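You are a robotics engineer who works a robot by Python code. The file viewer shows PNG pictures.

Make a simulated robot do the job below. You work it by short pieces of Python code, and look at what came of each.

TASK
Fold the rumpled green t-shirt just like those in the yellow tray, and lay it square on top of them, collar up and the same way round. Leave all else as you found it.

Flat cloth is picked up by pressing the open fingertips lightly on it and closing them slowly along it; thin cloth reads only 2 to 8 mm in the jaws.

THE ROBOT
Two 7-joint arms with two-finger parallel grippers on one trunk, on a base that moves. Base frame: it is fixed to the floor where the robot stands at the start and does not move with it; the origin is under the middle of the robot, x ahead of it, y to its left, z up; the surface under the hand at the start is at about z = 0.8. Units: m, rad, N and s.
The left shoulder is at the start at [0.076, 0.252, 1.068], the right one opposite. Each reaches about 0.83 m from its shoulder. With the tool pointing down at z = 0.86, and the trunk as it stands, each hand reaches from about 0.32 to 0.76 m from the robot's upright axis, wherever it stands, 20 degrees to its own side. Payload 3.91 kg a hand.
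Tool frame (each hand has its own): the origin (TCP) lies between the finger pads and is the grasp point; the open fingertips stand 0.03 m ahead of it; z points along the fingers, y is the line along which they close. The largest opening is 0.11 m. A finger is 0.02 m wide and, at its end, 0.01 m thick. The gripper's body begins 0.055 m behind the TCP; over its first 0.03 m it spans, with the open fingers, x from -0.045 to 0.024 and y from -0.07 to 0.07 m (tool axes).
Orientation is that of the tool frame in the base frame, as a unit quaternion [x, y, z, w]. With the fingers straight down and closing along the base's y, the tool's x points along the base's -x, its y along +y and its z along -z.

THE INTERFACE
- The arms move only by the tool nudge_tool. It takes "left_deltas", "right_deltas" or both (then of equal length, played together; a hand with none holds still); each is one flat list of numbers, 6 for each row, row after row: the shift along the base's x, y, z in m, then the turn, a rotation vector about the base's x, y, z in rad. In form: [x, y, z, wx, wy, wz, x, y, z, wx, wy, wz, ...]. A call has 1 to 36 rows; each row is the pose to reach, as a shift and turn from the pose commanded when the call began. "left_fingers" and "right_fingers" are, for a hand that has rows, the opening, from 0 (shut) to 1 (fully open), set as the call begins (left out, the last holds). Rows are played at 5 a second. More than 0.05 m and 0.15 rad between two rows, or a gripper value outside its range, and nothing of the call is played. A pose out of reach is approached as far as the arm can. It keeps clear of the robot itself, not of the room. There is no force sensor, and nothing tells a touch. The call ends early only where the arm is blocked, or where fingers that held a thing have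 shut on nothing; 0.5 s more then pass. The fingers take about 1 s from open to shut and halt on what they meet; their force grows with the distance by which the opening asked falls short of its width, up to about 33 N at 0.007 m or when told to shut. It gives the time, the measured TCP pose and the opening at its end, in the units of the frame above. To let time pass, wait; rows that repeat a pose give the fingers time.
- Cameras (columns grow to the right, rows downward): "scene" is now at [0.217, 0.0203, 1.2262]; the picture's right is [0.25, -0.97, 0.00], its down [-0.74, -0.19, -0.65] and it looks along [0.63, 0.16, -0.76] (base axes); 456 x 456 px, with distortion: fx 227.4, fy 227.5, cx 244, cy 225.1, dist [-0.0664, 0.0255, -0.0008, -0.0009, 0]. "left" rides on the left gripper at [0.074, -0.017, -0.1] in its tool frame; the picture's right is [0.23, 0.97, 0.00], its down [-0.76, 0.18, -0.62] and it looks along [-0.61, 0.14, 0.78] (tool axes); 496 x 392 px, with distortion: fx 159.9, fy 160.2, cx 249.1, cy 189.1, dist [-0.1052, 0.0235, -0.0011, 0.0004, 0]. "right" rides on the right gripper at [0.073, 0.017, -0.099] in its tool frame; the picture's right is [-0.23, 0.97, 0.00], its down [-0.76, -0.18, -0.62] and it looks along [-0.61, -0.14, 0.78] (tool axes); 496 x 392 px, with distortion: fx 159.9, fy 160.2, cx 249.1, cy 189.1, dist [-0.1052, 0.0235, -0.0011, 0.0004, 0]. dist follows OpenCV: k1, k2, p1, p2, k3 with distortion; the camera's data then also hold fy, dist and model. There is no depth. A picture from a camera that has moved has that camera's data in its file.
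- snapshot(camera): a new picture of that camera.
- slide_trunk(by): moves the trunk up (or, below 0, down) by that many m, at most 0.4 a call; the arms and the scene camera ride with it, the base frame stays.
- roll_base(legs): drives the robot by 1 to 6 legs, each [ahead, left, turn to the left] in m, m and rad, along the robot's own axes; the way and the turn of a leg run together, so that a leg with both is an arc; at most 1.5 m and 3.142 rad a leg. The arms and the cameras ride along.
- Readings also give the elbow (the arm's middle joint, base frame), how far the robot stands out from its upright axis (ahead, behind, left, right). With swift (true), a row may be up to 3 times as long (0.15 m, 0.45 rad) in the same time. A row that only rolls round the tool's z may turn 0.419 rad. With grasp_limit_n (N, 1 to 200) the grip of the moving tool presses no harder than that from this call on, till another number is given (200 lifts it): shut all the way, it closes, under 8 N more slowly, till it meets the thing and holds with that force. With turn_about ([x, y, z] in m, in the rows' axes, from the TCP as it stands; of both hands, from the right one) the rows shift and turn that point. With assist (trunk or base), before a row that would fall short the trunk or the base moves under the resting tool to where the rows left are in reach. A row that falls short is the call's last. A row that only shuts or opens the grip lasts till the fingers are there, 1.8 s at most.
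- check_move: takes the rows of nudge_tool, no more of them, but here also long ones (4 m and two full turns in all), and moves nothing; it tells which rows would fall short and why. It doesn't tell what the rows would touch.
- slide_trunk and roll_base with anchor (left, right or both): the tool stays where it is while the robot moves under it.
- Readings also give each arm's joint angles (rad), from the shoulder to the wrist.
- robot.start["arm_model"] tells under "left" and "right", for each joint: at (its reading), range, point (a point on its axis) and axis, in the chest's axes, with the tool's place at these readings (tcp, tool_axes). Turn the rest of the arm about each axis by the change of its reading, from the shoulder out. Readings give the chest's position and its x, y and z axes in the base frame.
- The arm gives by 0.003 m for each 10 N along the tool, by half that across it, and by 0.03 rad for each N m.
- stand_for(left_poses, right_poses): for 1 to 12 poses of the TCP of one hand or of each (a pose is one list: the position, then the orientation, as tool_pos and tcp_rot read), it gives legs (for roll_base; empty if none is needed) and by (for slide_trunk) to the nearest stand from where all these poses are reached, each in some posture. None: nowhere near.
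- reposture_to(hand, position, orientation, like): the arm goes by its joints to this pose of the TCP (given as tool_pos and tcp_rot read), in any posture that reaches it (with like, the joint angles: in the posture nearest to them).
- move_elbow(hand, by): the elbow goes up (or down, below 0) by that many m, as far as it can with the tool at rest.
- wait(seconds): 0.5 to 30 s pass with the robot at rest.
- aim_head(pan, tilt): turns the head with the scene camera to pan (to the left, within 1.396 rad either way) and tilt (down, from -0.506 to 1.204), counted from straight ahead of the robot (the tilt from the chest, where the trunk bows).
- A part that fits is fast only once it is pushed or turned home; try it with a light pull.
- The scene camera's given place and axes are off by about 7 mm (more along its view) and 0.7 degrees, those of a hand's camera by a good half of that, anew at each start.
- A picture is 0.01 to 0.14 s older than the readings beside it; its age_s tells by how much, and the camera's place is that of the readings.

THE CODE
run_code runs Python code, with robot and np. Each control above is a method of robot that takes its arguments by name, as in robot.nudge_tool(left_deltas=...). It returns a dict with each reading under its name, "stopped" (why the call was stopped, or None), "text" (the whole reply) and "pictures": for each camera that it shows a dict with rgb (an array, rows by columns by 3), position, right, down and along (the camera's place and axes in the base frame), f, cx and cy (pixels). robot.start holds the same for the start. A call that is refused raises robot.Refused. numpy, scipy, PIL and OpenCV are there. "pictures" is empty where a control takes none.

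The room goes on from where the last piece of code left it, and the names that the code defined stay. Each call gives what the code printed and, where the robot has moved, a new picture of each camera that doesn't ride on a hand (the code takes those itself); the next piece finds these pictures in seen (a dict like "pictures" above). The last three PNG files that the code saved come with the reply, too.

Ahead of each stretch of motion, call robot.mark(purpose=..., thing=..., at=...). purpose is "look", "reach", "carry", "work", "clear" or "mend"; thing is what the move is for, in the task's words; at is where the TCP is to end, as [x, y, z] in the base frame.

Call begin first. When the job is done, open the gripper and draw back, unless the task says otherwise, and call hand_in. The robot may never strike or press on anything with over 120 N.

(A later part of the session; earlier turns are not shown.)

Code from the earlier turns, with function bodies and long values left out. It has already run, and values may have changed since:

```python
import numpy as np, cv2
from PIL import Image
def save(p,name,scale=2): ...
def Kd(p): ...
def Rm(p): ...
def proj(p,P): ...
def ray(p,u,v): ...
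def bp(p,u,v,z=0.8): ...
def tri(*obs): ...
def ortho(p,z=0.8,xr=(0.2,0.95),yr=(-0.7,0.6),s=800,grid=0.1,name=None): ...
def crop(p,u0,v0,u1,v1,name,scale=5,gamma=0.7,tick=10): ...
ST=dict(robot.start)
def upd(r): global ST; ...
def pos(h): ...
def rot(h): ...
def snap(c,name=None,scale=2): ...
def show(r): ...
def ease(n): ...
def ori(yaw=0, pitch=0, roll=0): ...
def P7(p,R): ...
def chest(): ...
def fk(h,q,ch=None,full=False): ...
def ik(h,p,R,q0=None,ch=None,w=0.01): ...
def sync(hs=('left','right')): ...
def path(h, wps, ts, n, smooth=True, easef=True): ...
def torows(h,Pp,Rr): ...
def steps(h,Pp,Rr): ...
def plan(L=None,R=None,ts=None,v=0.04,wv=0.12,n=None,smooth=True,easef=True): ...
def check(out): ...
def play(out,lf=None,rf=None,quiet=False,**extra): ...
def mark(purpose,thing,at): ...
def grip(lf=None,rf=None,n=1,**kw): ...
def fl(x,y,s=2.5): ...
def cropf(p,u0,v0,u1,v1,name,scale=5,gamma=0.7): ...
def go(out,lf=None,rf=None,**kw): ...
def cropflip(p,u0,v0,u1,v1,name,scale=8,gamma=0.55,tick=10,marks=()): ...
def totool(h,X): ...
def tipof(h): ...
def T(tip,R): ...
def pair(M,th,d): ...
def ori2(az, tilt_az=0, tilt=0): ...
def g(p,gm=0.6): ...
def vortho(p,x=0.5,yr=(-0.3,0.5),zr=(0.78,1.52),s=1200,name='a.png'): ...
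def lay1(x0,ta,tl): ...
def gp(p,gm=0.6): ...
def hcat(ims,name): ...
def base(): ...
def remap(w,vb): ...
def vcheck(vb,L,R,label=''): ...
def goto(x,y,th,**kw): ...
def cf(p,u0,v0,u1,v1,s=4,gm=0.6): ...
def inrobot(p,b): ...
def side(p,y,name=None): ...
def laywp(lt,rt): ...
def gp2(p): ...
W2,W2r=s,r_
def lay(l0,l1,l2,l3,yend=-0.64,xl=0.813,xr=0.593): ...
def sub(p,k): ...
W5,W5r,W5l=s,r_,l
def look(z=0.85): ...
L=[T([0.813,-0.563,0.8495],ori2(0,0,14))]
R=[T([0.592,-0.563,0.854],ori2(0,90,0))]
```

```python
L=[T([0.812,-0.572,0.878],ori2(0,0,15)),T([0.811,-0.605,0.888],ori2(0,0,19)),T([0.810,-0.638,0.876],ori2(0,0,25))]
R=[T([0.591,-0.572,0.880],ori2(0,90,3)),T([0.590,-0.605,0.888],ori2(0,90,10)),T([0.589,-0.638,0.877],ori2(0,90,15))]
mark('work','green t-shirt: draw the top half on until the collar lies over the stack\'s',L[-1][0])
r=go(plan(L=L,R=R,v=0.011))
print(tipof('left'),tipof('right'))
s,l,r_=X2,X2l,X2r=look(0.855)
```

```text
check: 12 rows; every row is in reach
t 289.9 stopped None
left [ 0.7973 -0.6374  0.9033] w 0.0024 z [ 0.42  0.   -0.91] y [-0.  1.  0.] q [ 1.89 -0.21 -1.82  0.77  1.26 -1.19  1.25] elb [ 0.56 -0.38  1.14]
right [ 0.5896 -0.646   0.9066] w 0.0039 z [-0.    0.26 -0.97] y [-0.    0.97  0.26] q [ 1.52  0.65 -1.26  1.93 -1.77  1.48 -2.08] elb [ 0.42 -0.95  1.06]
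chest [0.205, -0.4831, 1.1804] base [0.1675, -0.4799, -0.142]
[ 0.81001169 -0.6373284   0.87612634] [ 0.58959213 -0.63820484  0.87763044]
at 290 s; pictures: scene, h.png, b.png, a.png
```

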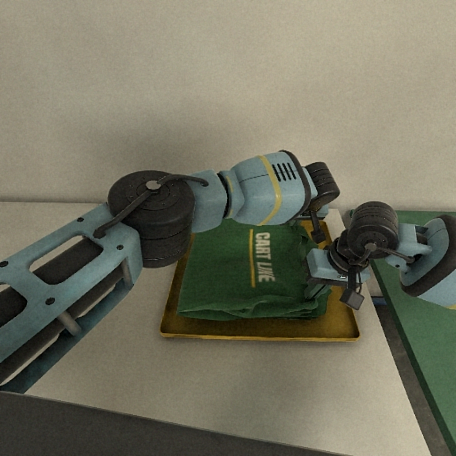

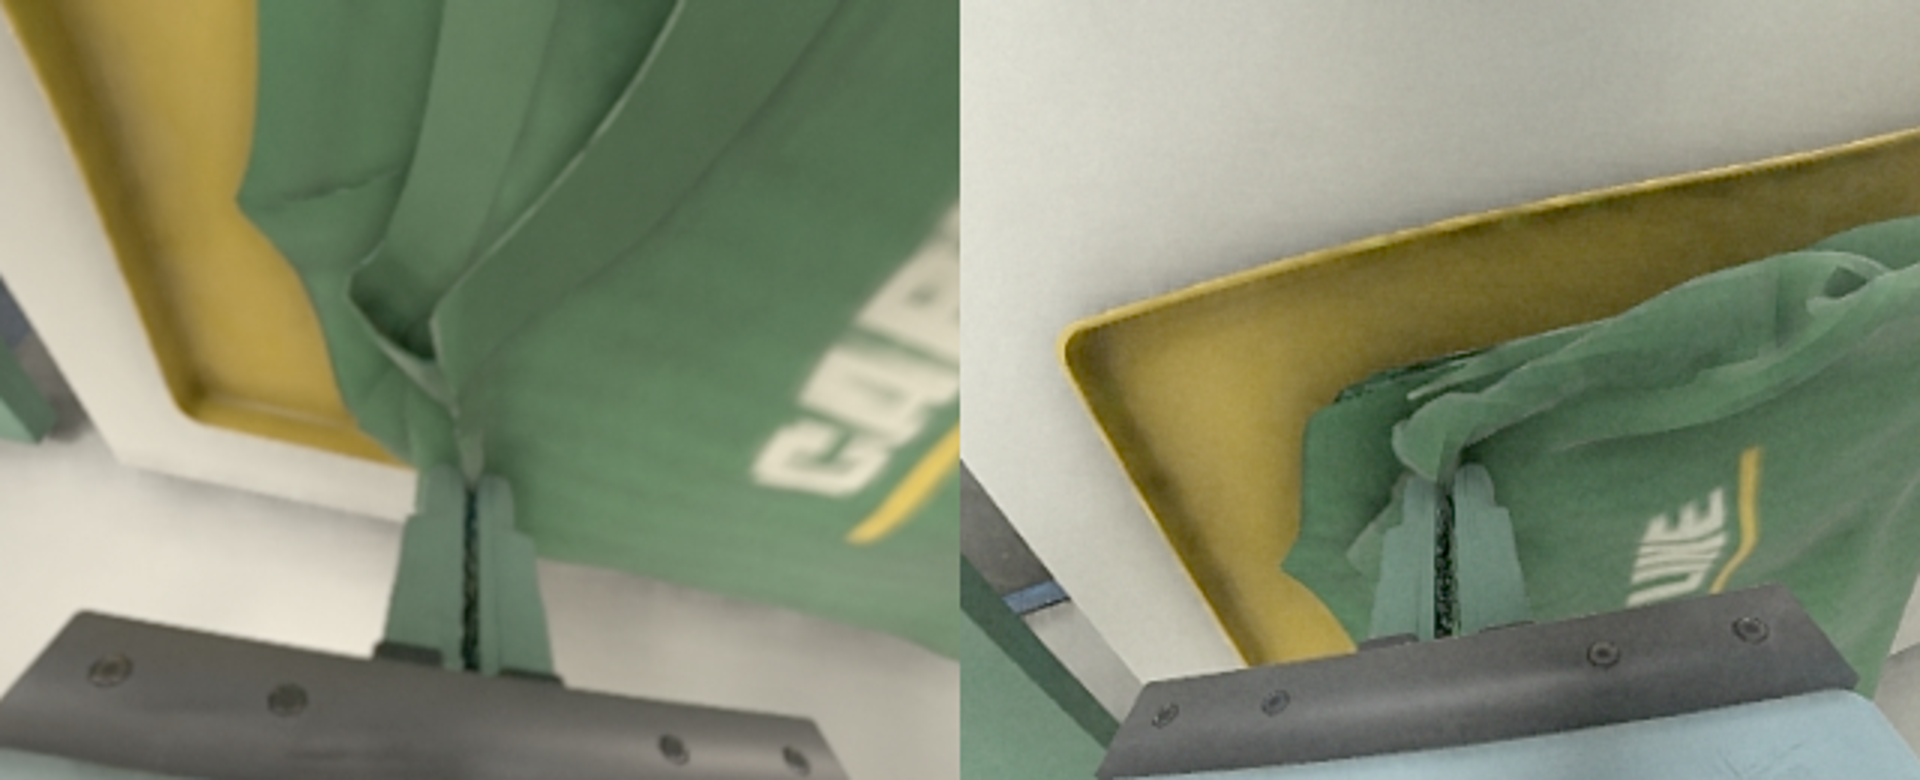

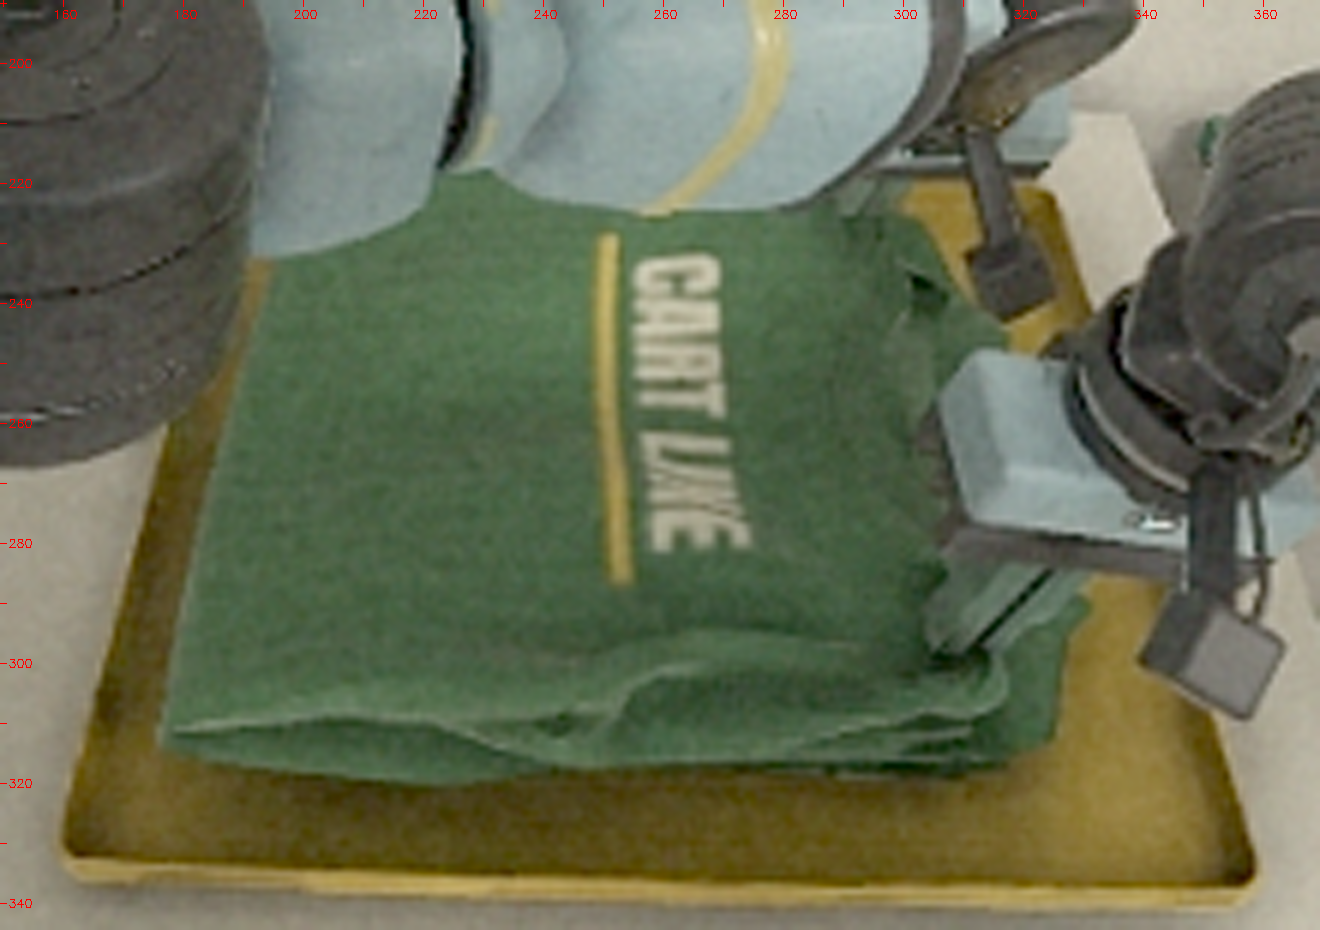

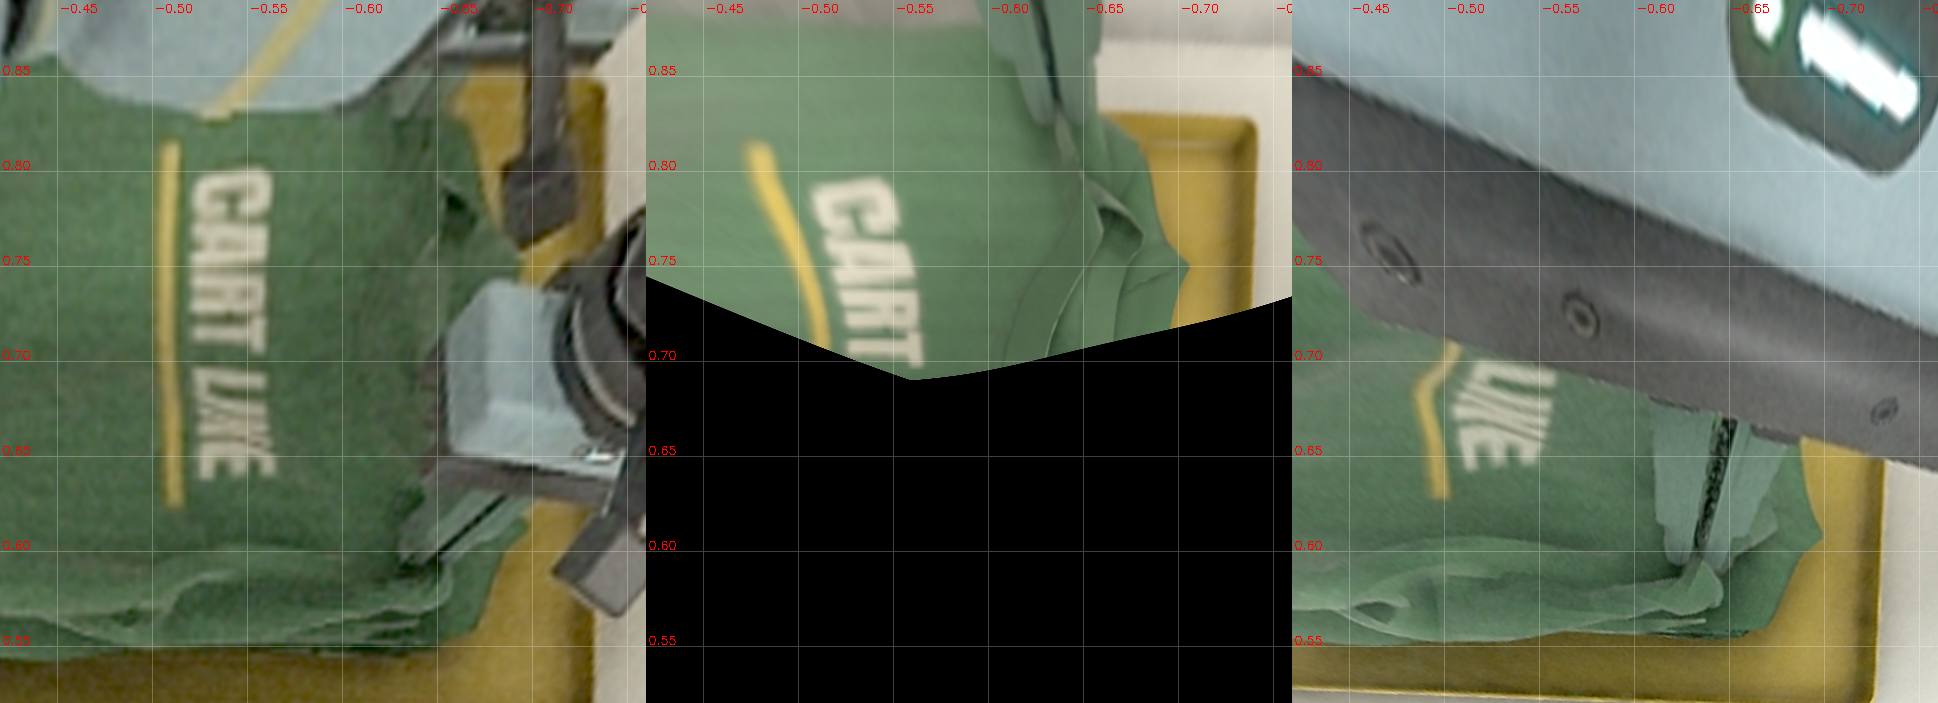

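```python
L=[T([0.810,-0.644,0.862],ori2(0,-5,27))]
R=[T([0.588,-0.644,0.863],ori2(0,90,12))]
r=go(plan(L=L,R=R,n=3))
L=[T([0.810,-0.655,0.863],ori2(0,-14,28)),T([0.810,-0.666,0.864],ori2(0,-22,30))]
R=[T([0.588,-0.655,0.863],ori2(0,90,6)),T([0.588,-0.666,0.863],ori2(0,90,0))]
mark('clear','shoulders of the green t-shirt',L[-1][0])
r=go(plan(L=L,R=R,n=4),lf=0.42,rf=0.42)
print(tipof('left'),tipof('right'))
s,l,r_=X3,X3l,X3r=look(0.855)
```

```text
check: 3 rows; every row is in reach
t 291.1 stopped None
left [ 0.7963 -0.6424  0.8886] w 0.0024 z [ 0.45 -0.04 -0.89] y [ 0.01  1.   -0.04] q [ 1.87 -0.19 -1.83  0.81  1.21 -1.12  1.3 ] elb [ 0.56 -0.37  1.13]
right [ 0.5882 -0.6507  0.8933] w 0.0039 z [ 0.    0.21 -0.98] y [-0.    0.98  0.21] q [ 1.51  0.64 -1.29  1.93 -1.82  1.5  -2.07] elb [ 0.42 -0.95  1.05]
chest [0.205, -0.4829, 1.1804] base [0.1675, -0.4799, -0.142]
check: 4 rows; every row is in reach
t 292.2 stopped None
left [ 0.7965 -0.6596  0.89  ] w 0.046 z [ 0.46 -0.18 -0.87] y [ 0.04  0.98 -0.18] q [ 1.85 -0.15 -1.79  0.87  1.17 -1.    1.35] elb [ 0.57 -0.36  1.13]
right [ 0.5878 -0.6665  0.8939] w 0.0464 z [ 0.  0. -1.] y [0. 1. 0.] q [ 1.58  0.59 -1.37  1.92 -1.88  1.66 -2.  ] elb [ 0.43 -0.93  1.07]
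chest [0.205, -0.4829, 1.1804] base [0.1675, -0.4799, -0.142]
[ 0.81030398 -0.66509345  0.86393715] [ 0.58792    -0.6665      0.86390024]
at 292 s; pictures: scene, h.png, b.png, a.png
```

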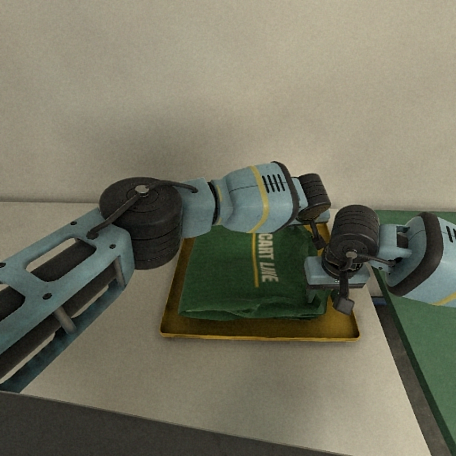

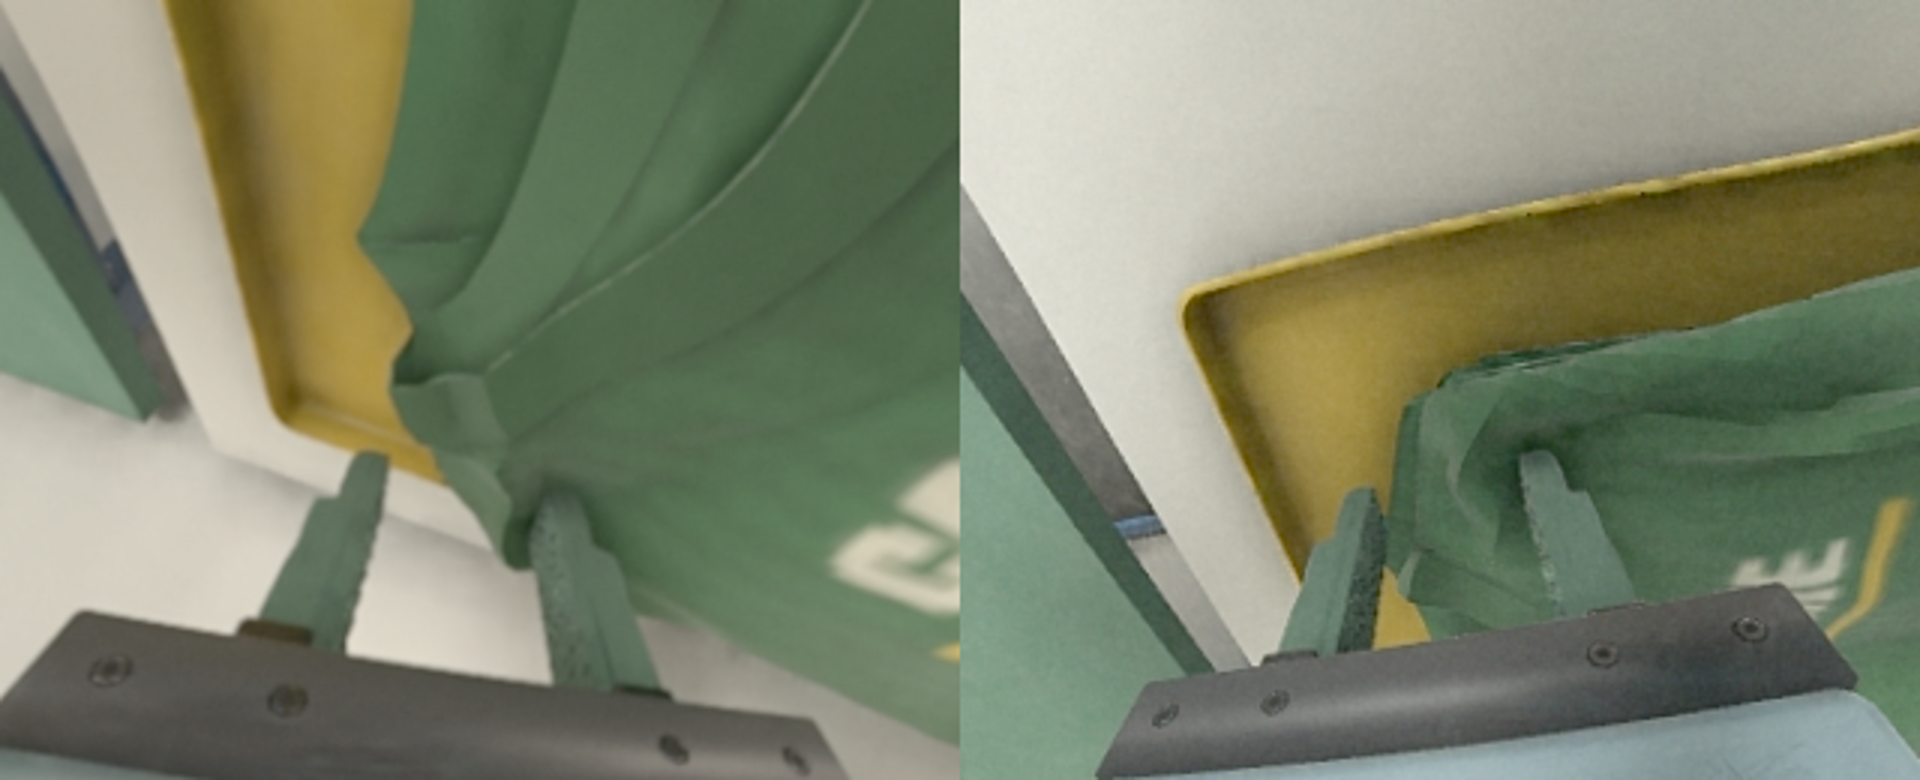

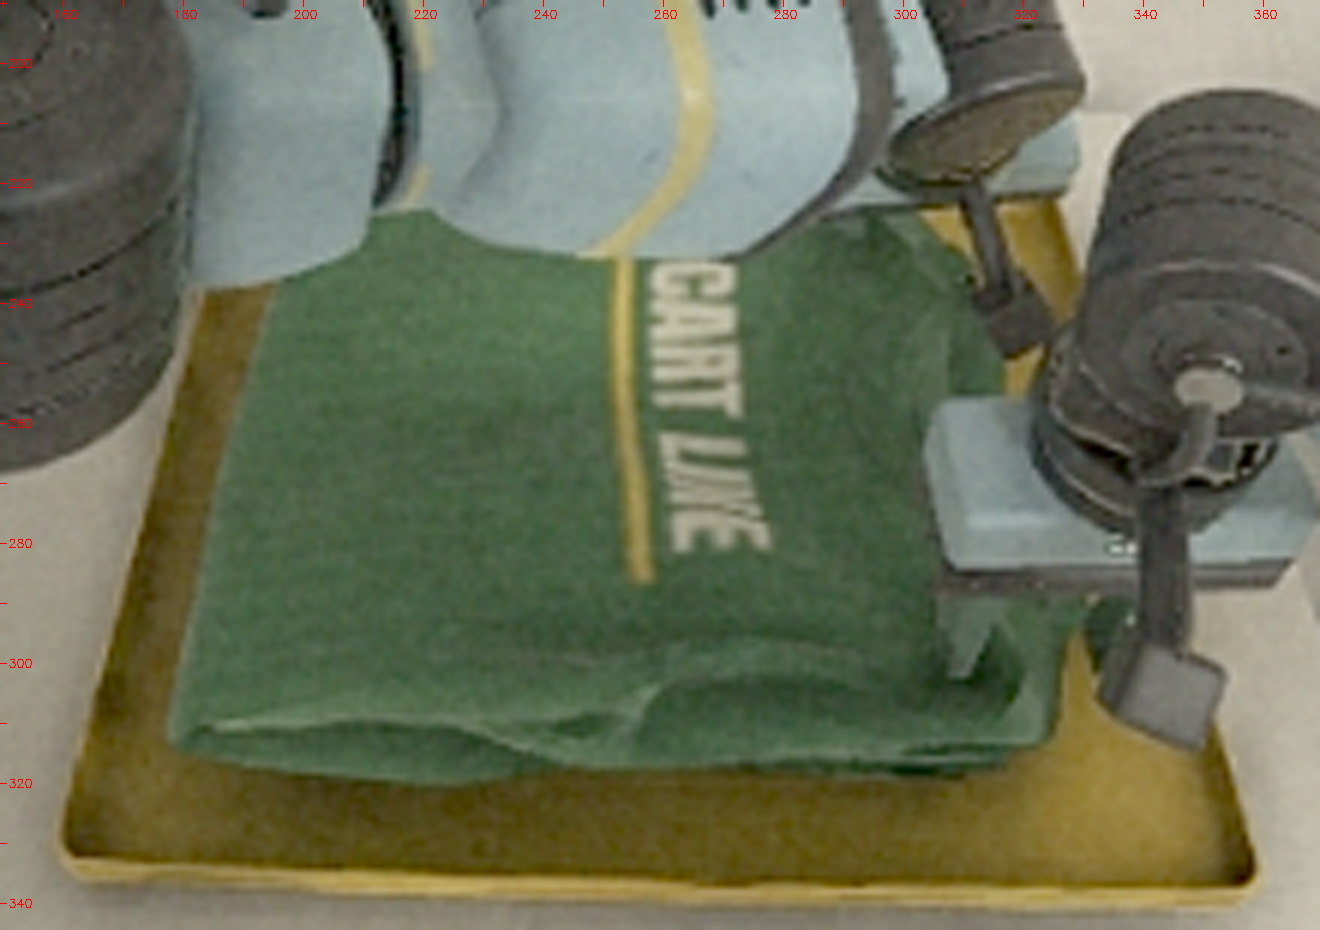

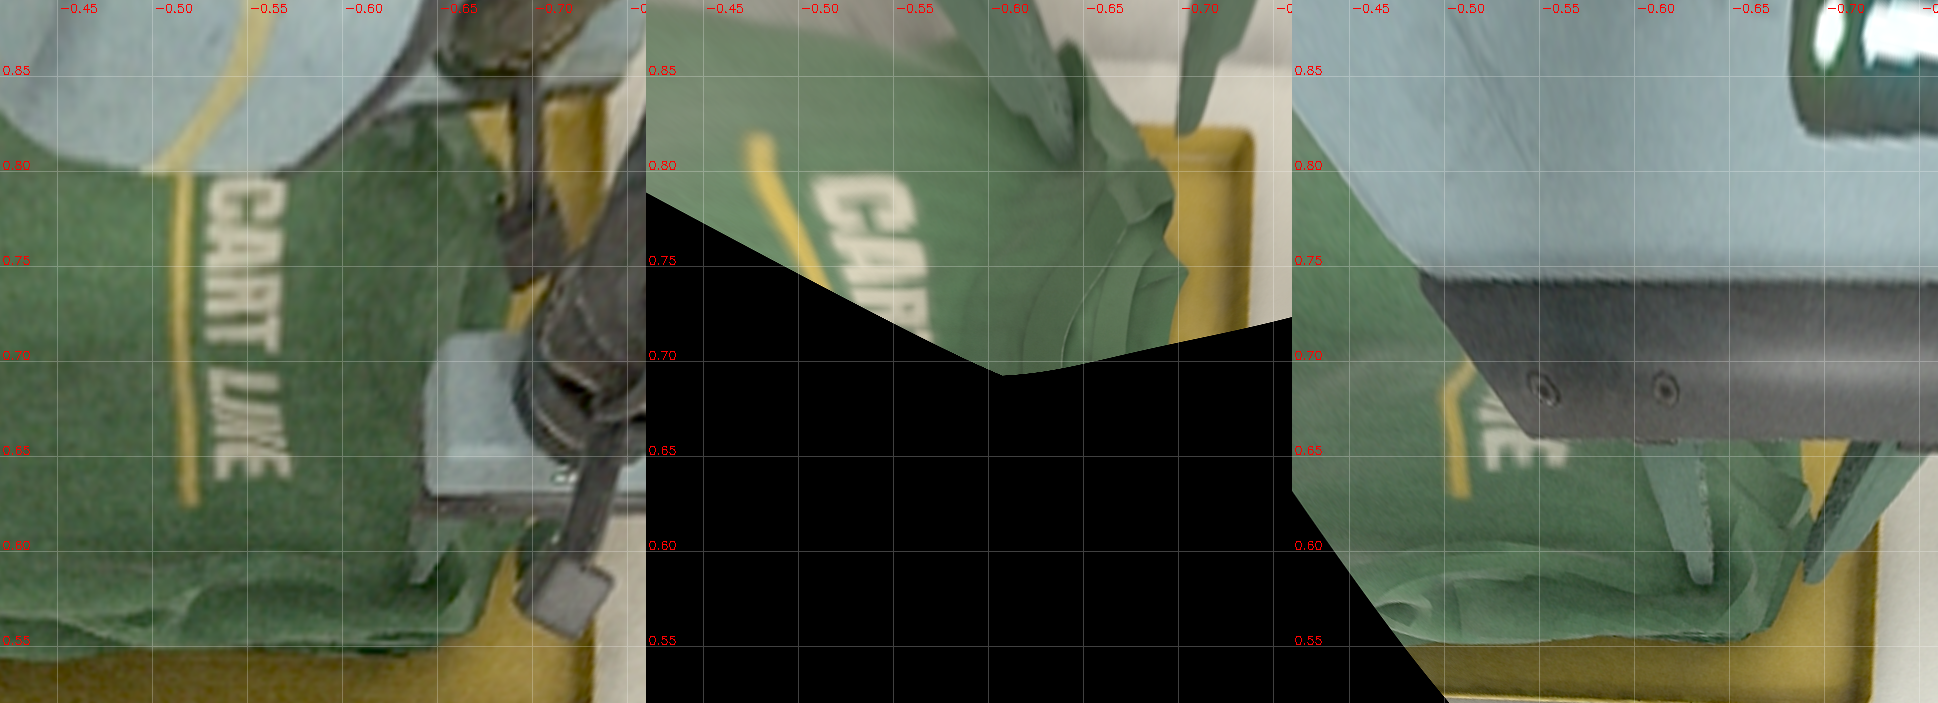

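```python
L=[T([0.810,-0.682,0.870],ori2(0,-30,32)),T([0.808,-0.700,0.876],ori2(0,-35,34)),T([0.795,-0.695,0.925],ori2(0,-35,32))]
R=[T([0.588,-0.685,0.865],ori2(0,90,0)),T([0.587,-0.708,0.870],ori2(0,90,0)),T([0.575,-0.725,0.92],ori2(0,90,3))]
mark('work','green t-shirt: brush the shoulders flat',L[1][0])
o=plan(L=L,R=R,v=0.013); r=go(o)
if r:
    L=[T([0.76,-0.56,1.0],ori2(0,-25,26)),T([0.66,-0.22,1.02],ori2(0,0,12))]
    R=[T([0.55,-0.74,0.97],ori2(0,90,5)),T([0.52,-0.75,1.01],ori2(0,45,10))]
    mark('clear','green t-shirt on the stack',L[-1][0])
    r=go(plan(L=L,R=R,v=0.04))
s=snap('scene'); l=snap('left'); r_=snap('right'); Y1,Y1l,Y1r=s,l,r_
Image.fromarray(np.hstack([g(l),g(r_)])).resize((1984,784),Image.BICUBIC).save('h.png')
crop(s,150,190,370,345,'b.png',6,0.6)
a=ortho(gp2(s),0.858,(0.48,0.93),(-0.78,-0.26),1800,0.05); b=ortho(gp2(W2),0.836,(0.48,0.93),(-0.78,-0.26),1800,0.05)
Image.fromarray(np.hstack([a,b])).save('a.png')
```

```text
check: 8 rows; every row is in reach
t 294.4 stopped None
left [ 0.782  -0.6861  0.9499] w 0.046 z [ 0.43 -0.3  -0.85] y [ 0.07  0.95 -0.3 ] q [ 1.93 -0.11 -1.72  0.99  1.23 -1.    1.38] elb [ 0.57 -0.35  1.15]
right [ 0.5754 -0.7268  0.951 ] w 0.0464 z [-0.    0.05 -1.  ] y [-0.    1.    0.05] q [ 1.64  0.79 -1.26  2.03 -1.73  1.69 -2.1 ] elb [ 0.4  -0.98  1.1 ]
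chest [0.2051, -0.4831, 1.1802] base [0.1675, -0.4799, -0.142]
check: 14 rows; every row is in reach
t 297.6 stopped None
left [ 0.6532 -0.2193  1.0489] w 0.046 z [ 0.21 -0.   -0.98] y [-0.  1. -0.] q [ 2.28  1.2  -1.72  2.14  1.55 -1.52  1.09] elb [0.45 0.04 1.21]
right [ 0.5167 -0.7537  1.0402] w 0.0464 z [ 0.12  0.12 -0.98] y [-0.01  0.99  0.12] q [ 1.72  1.02 -1.09  2.31 -1.54  1.69 -2.03] elb [ 0.34 -1.03  1.14]
chest [0.2049, -0.4828, 1.1811] base [0.1675, -0.4799, -0.142]
at 298 s; pictures: scene, h.png, b.png, a.png
```

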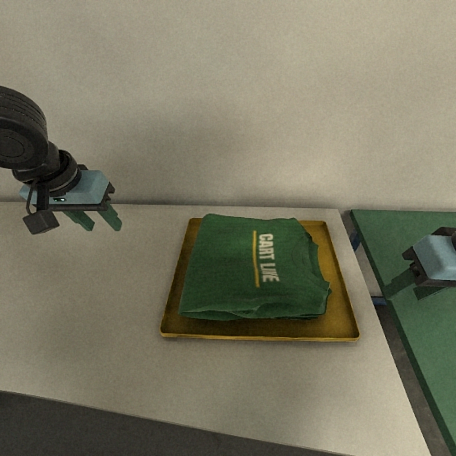

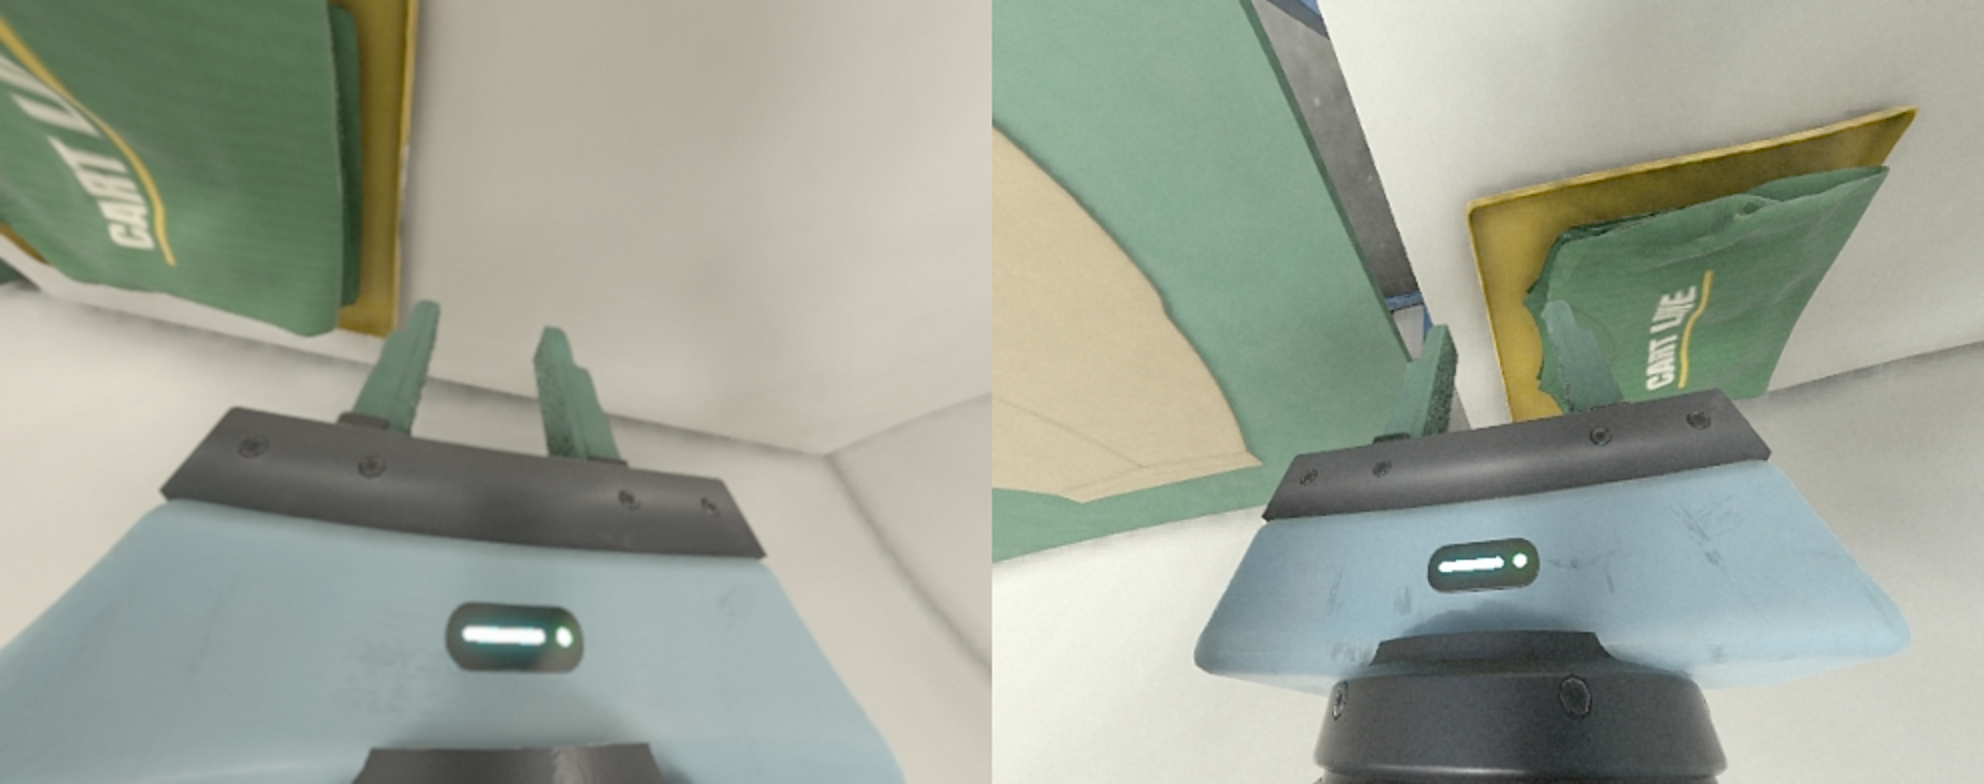

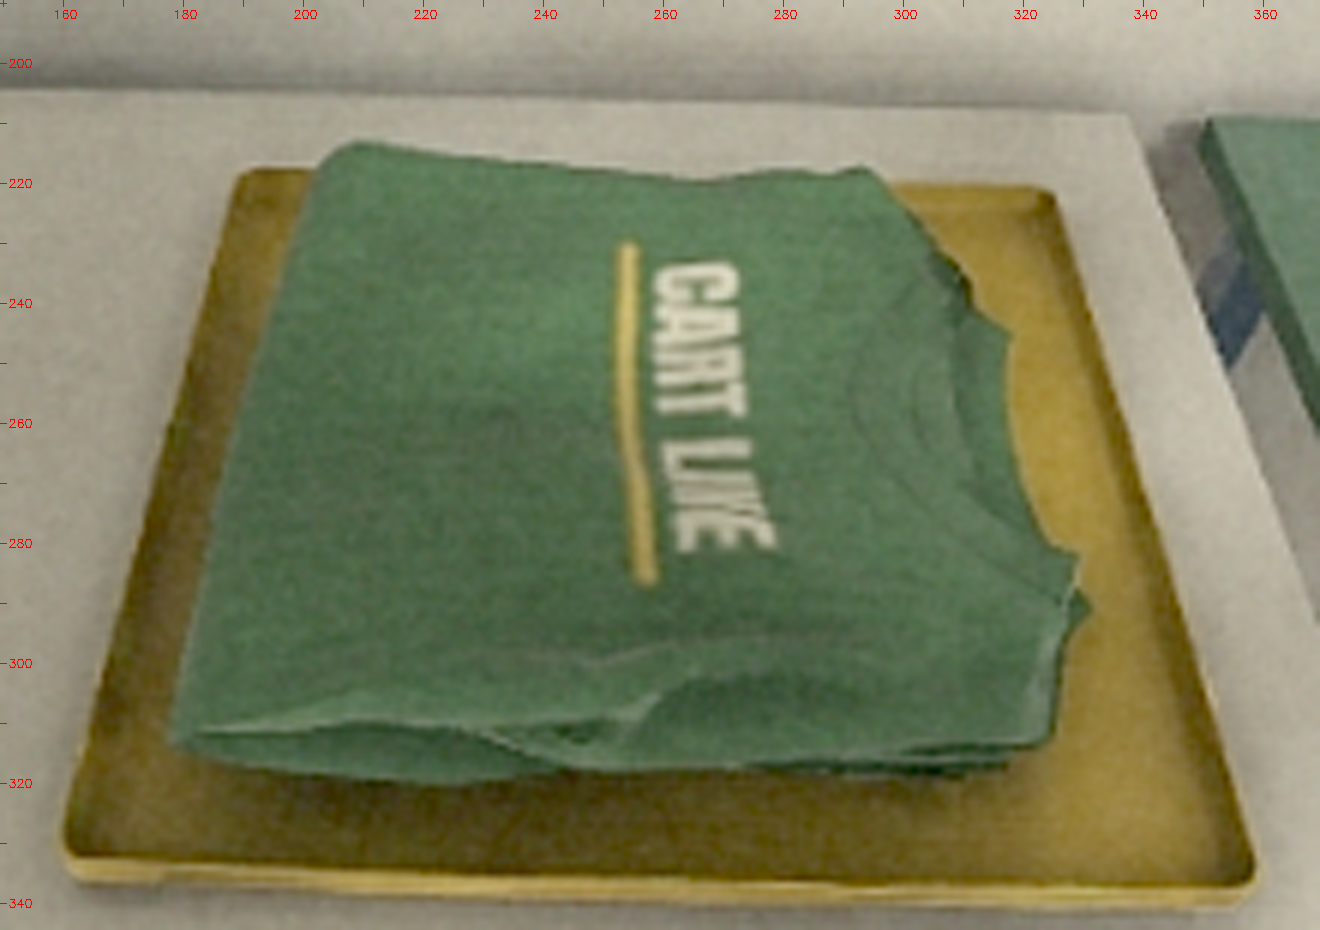

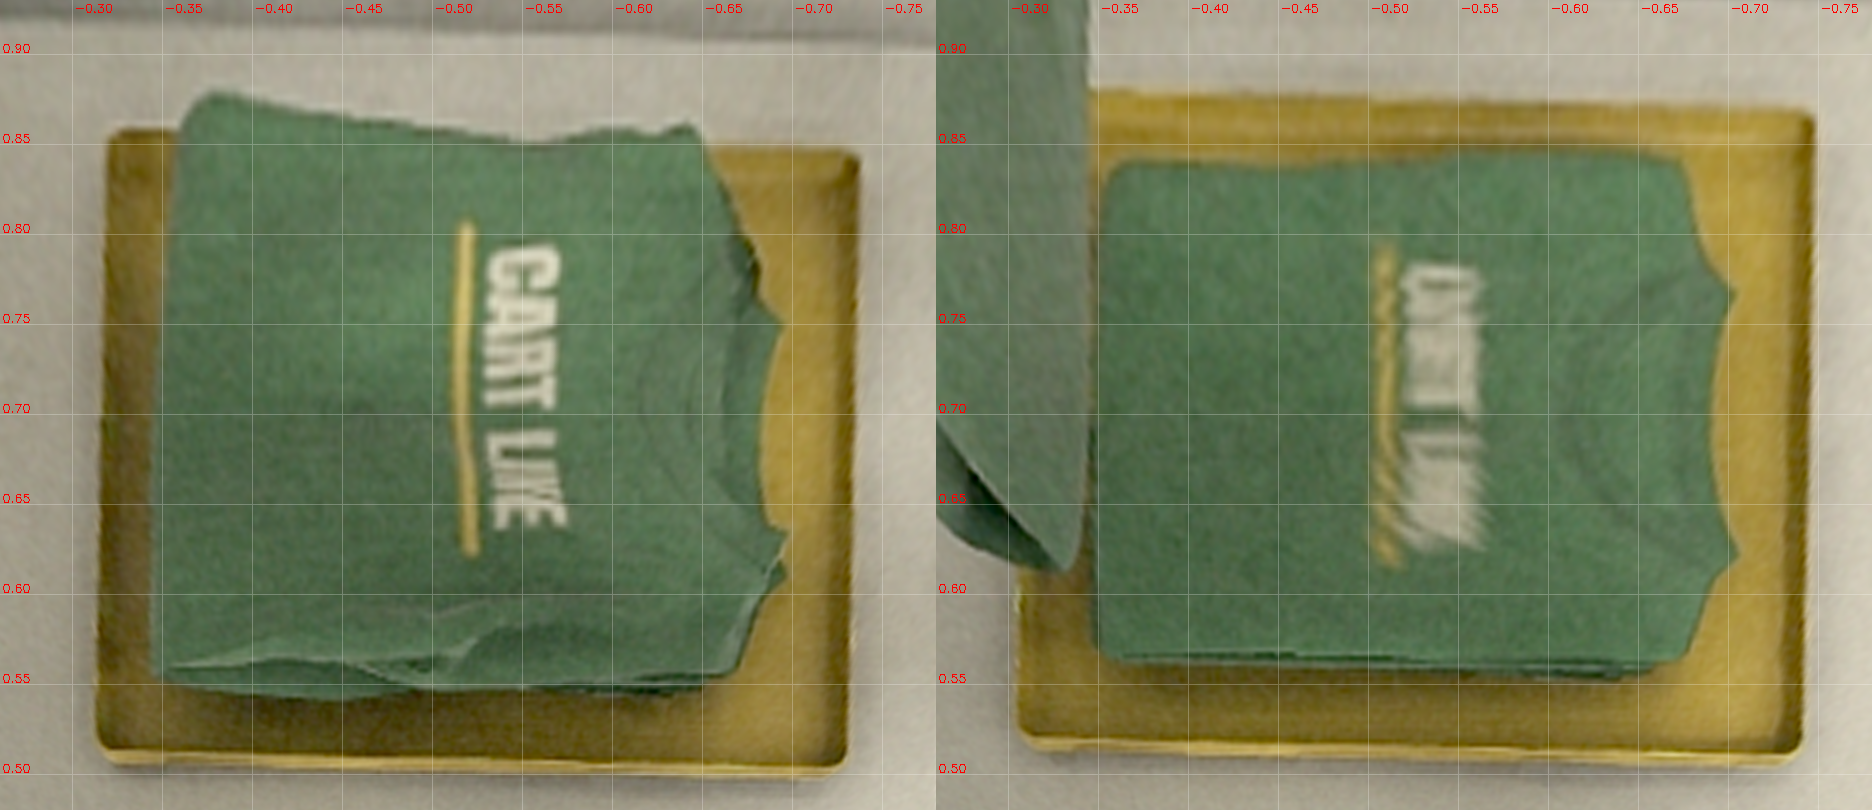

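```python
crop(l,0,0,230,200,'a.png',6,0.8)
crop(r_,230,40,480,220,'b.png',6,0.8)
print('far fold corner',tri((s,207,213.5),(l,159,168)))
print('bar far',tri((s,254.3,230),(l,85.5,132.5),(r_,345,193)))
print('bar near',tri((s,257,287),(r_,359,135.5)))
print('near fold corner',tri((s,178,312),(r_,448,85)))
print(l['position'],r_['position'])
```

```text
far fold corner (array([ 0.82365174, -0.38350248,  0.90257231]), [0.003555717320197314, 0.0035557173201972293])
bar far (array([ 0.77725477, -0.52375781,  0.88645966]), [0.006639528228527986, 0.003952274299331777, 0.00434114738532129])
bar near (array([ 0.61797861, -0.52061449,  0.86948422]), [0.0027358496233779884, 0.0027358496233780972])
near fold corner (array([ 0.56478487, -0.34363451,  0.85490533]), [0.004846825424373224, 0.0048468254243731424])
[ 0.5608 -0.236   1.1324] [ 0.4309 -0.7492  1.1315]
at 298 s; pictures: a.png, b.png
```

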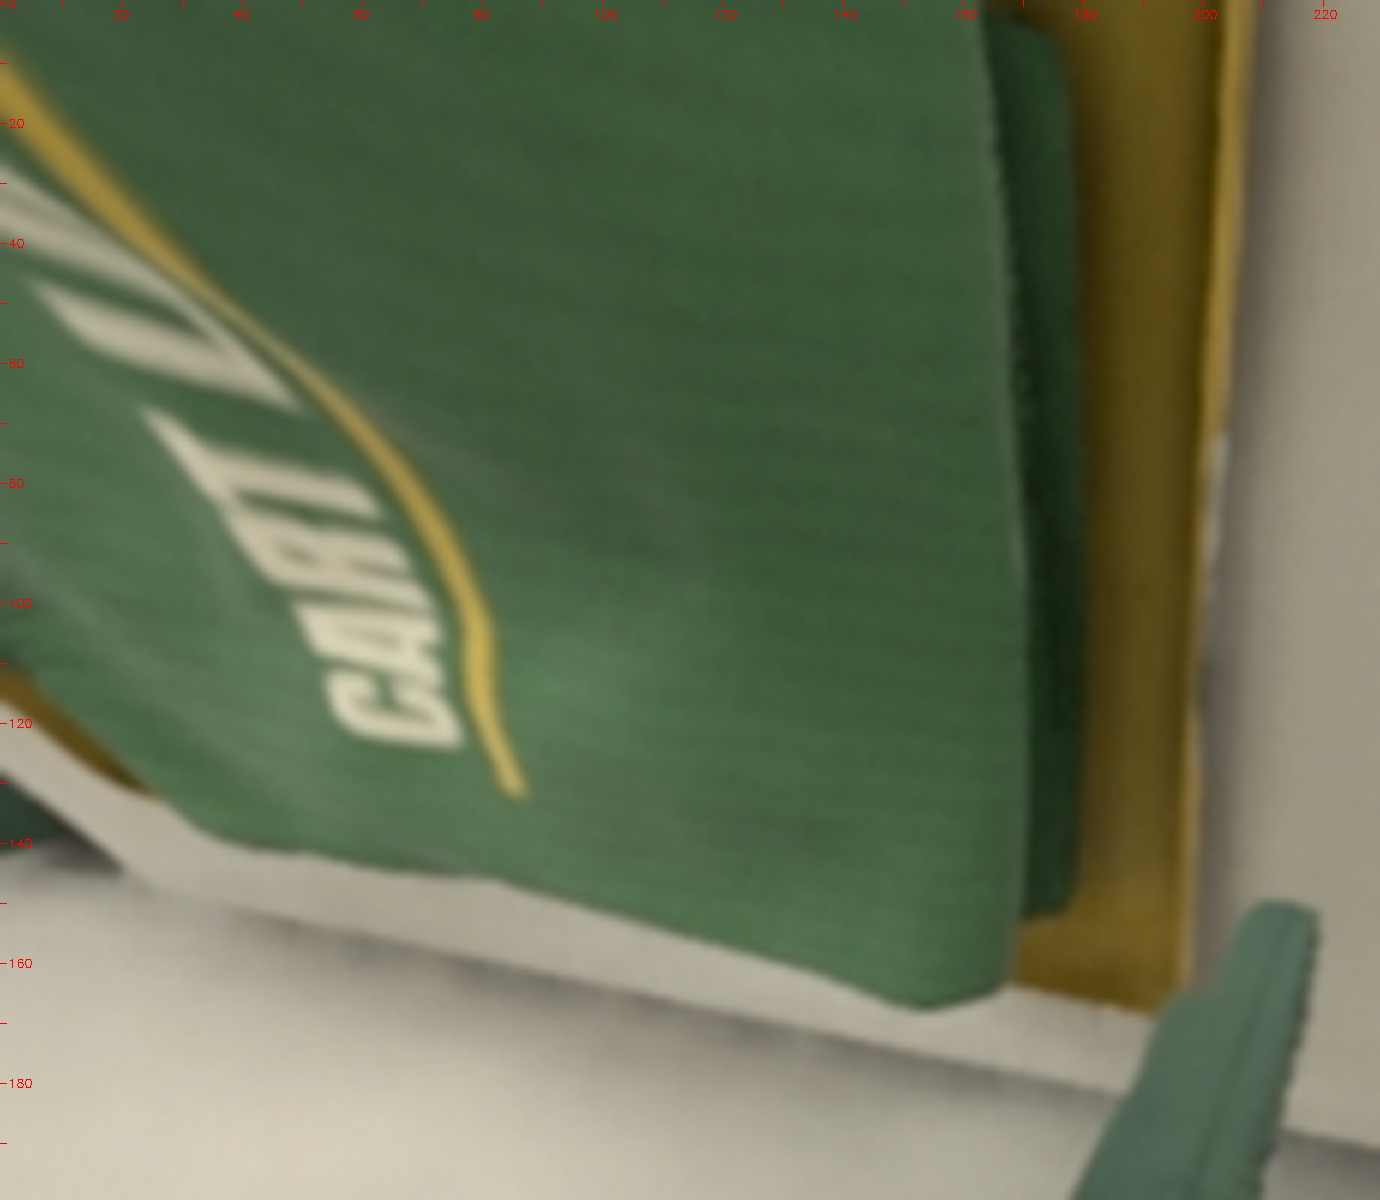

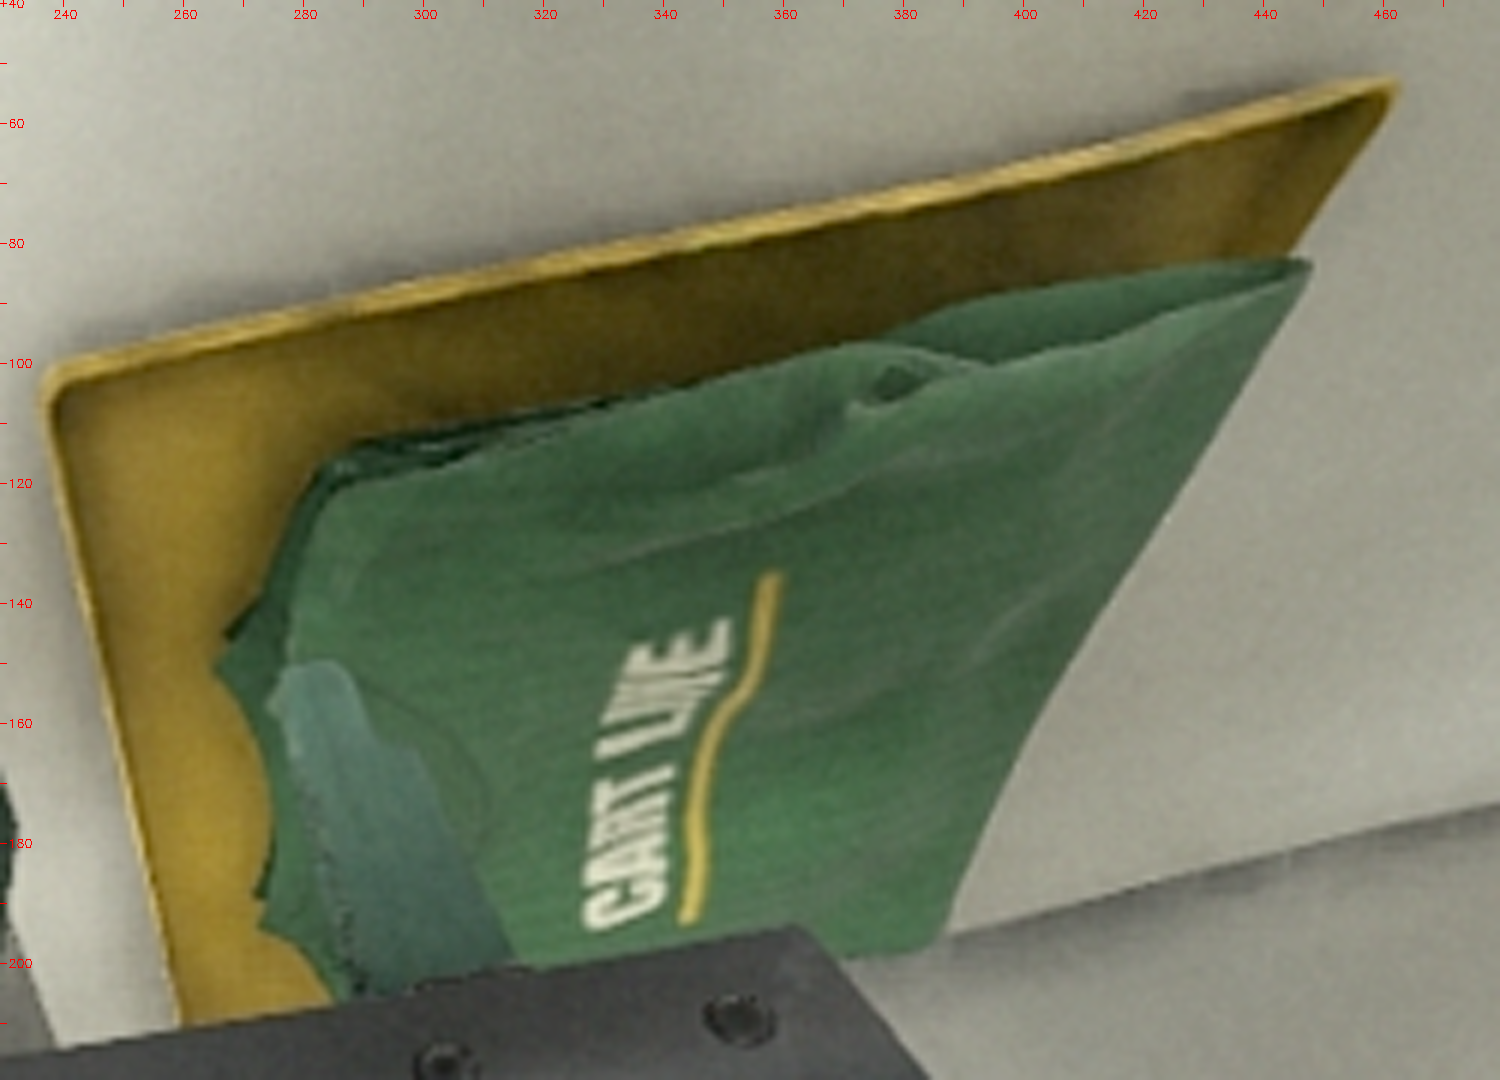

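```python
print('tray near-left S+R',tri((s,160.5,333),(r_,462,53.5)))
print('tray near-right S+R',tri((s,358,337.5),(r_,237.5,102)))
print('stack neck near S+R',tri((s,331,291),(r_,265,151)),'far',tri((s,318,245.5),(r_,272,194)))
print('tray far-left S+L',tri((s,190,218),(l,197,169.5)))
print('bar far S+R',tri((s,254.3,230),(r_,344.3,193)),'S+L',tri((s,254.3,230),(l,85.5,132.5)))
print('far fold corner S+R',tri((s,205,215),(r_,384,198)))
# the bar along its length: scene column against right camera
from scipy.optimize import minimize_scalar
barR=np.array([(359,135.5),(356.5,143),(355,151),(353,155),(349.5,159),(347,166),(345.5,175),(345.3,185),(344.3,193)])
barS=np.array([(257,287),(256.3,278),(255,268),(254,260),(253.7,250),(253.8,240),(254.3,230)])
for u,v in barR:
    def e(z):
        q=proj(s,np.array([bp(r_,u,v,z)]))[0]; return abs(q[0]-np.interp(q[1],barS[::-1,1],barS[::-1,0]))
    z=minimize_scalar(e,bounds=(0.82,0.93),method='bounded').x; print(np.round(bp(r_,u,v,z),3))
```

```text
tray near-left S+R (array([ 0.53294183, -0.30044123,  0.81282513]), [0.00520389653128658, 0.005203896531286603])
tray near-right S+R (array([ 0.51557464, -0.74341011,  0.82116392]), [3.2610182967933876e-05, 3.261018296755431e-05])
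stack neck near S+R (array([ 0.62976609, -0.71072249,  0.82289342]), [0.0009756170221869787, 0.0009756170221869232]) far (array([ 0.78194369, -0.71168183,  0.81773408]), [0.000548424783595997, 0.0005484247835958371])
tray far-left S+L (array([ 0.8644851 , -0.31804008,  0.84621319]), [0.0027703826944678314, 0.0027703826944678487])
bar far S+R (array([ 0.79437073, -0.51863959,  0.87225987]), [0.0008664036294994106, 0.0008664036294992961]) S+L (array([ 0.76853173, -0.51680135,  0.89605145]), [0.0018323985825031666, 0.0018323985825032891])
far fold corner S+R (array([ 0.85892249, -0.37305168,  0.8779634 ]), [0.007507814353542235, 0.007507814353542342])
[ 0.621 -0.52   0.869]
[ 0.64  -0.519  0.867]
[ 0.661 -0.518  0.867]
[ 0.675 -0.517  0.863]
[ 0.692 -0.516  0.855]
[ 0.716 -0.516  0.852]
[ 0.744 -0.516  0.855]
[ 0.771 -0.517  0.866]
[ 0.796 -0.518  0.872]
at 298 s; pictures: none, as the robot has not moved
```

```python
acc=np.mean([snap('scene')['rgb'].astype(float) for _ in range(8)],0); sa=dict(s); sa['rgb']=acc.round().astype(np.uint8)
crop(sa,265,205,345,300,'a.png',10,0.55)
A_=cv2.resize(g(sa)[195:350,150:370],None,fx=4,fy=4,interpolation=cv2.INTER_CUBIC); B_=cv2.resize(g(W5)[195:350,150:370],None,fx=4,fy=4,interpolation=cv2.INTER_CUBIC)
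Image.fromarray(np.hstack([A_,B_])).save('b.png')
print('far shoulder',bp(s,294,217,0.872),'far neck',bp(s,311,238,0.858),'near neck',bp(s,329,282,0.858),'near shoulder',bp(s,323,312,0.855))
print('fold near',bp(s,178,312,0.85),'fold far',bp(s,202,218,0.865))
print('stack',bp(W2,184,313,0.836),bp(W2,200,228,0.836),bp(W2,325,313,0.836),bp(W2,302,226,0.836))
```

```text
far shoulder [ 0.84776431 -0.63991861  0.872     ] far neck [ 0.77600969 -0.6803737   0.858     ] near neck [ 0.63412916 -0.69677354  0.858     ] near shoulder [ 0.56047759 -0.66594216  0.855     ]
fold near [ 0.56161259 -0.34240377  0.85      ] fold far [ 0.84918113 -0.36065396  0.865     ]
stack [ 0.56559889 -0.35291419  0.836     ] [ 0.8344025  -0.35295184  0.836     ] [ 0.566306   -0.67671419  0.836     ] [ 0.84458739 -0.67030976  0.836     ]
at 298 s; pictures: a.png, b.png
```

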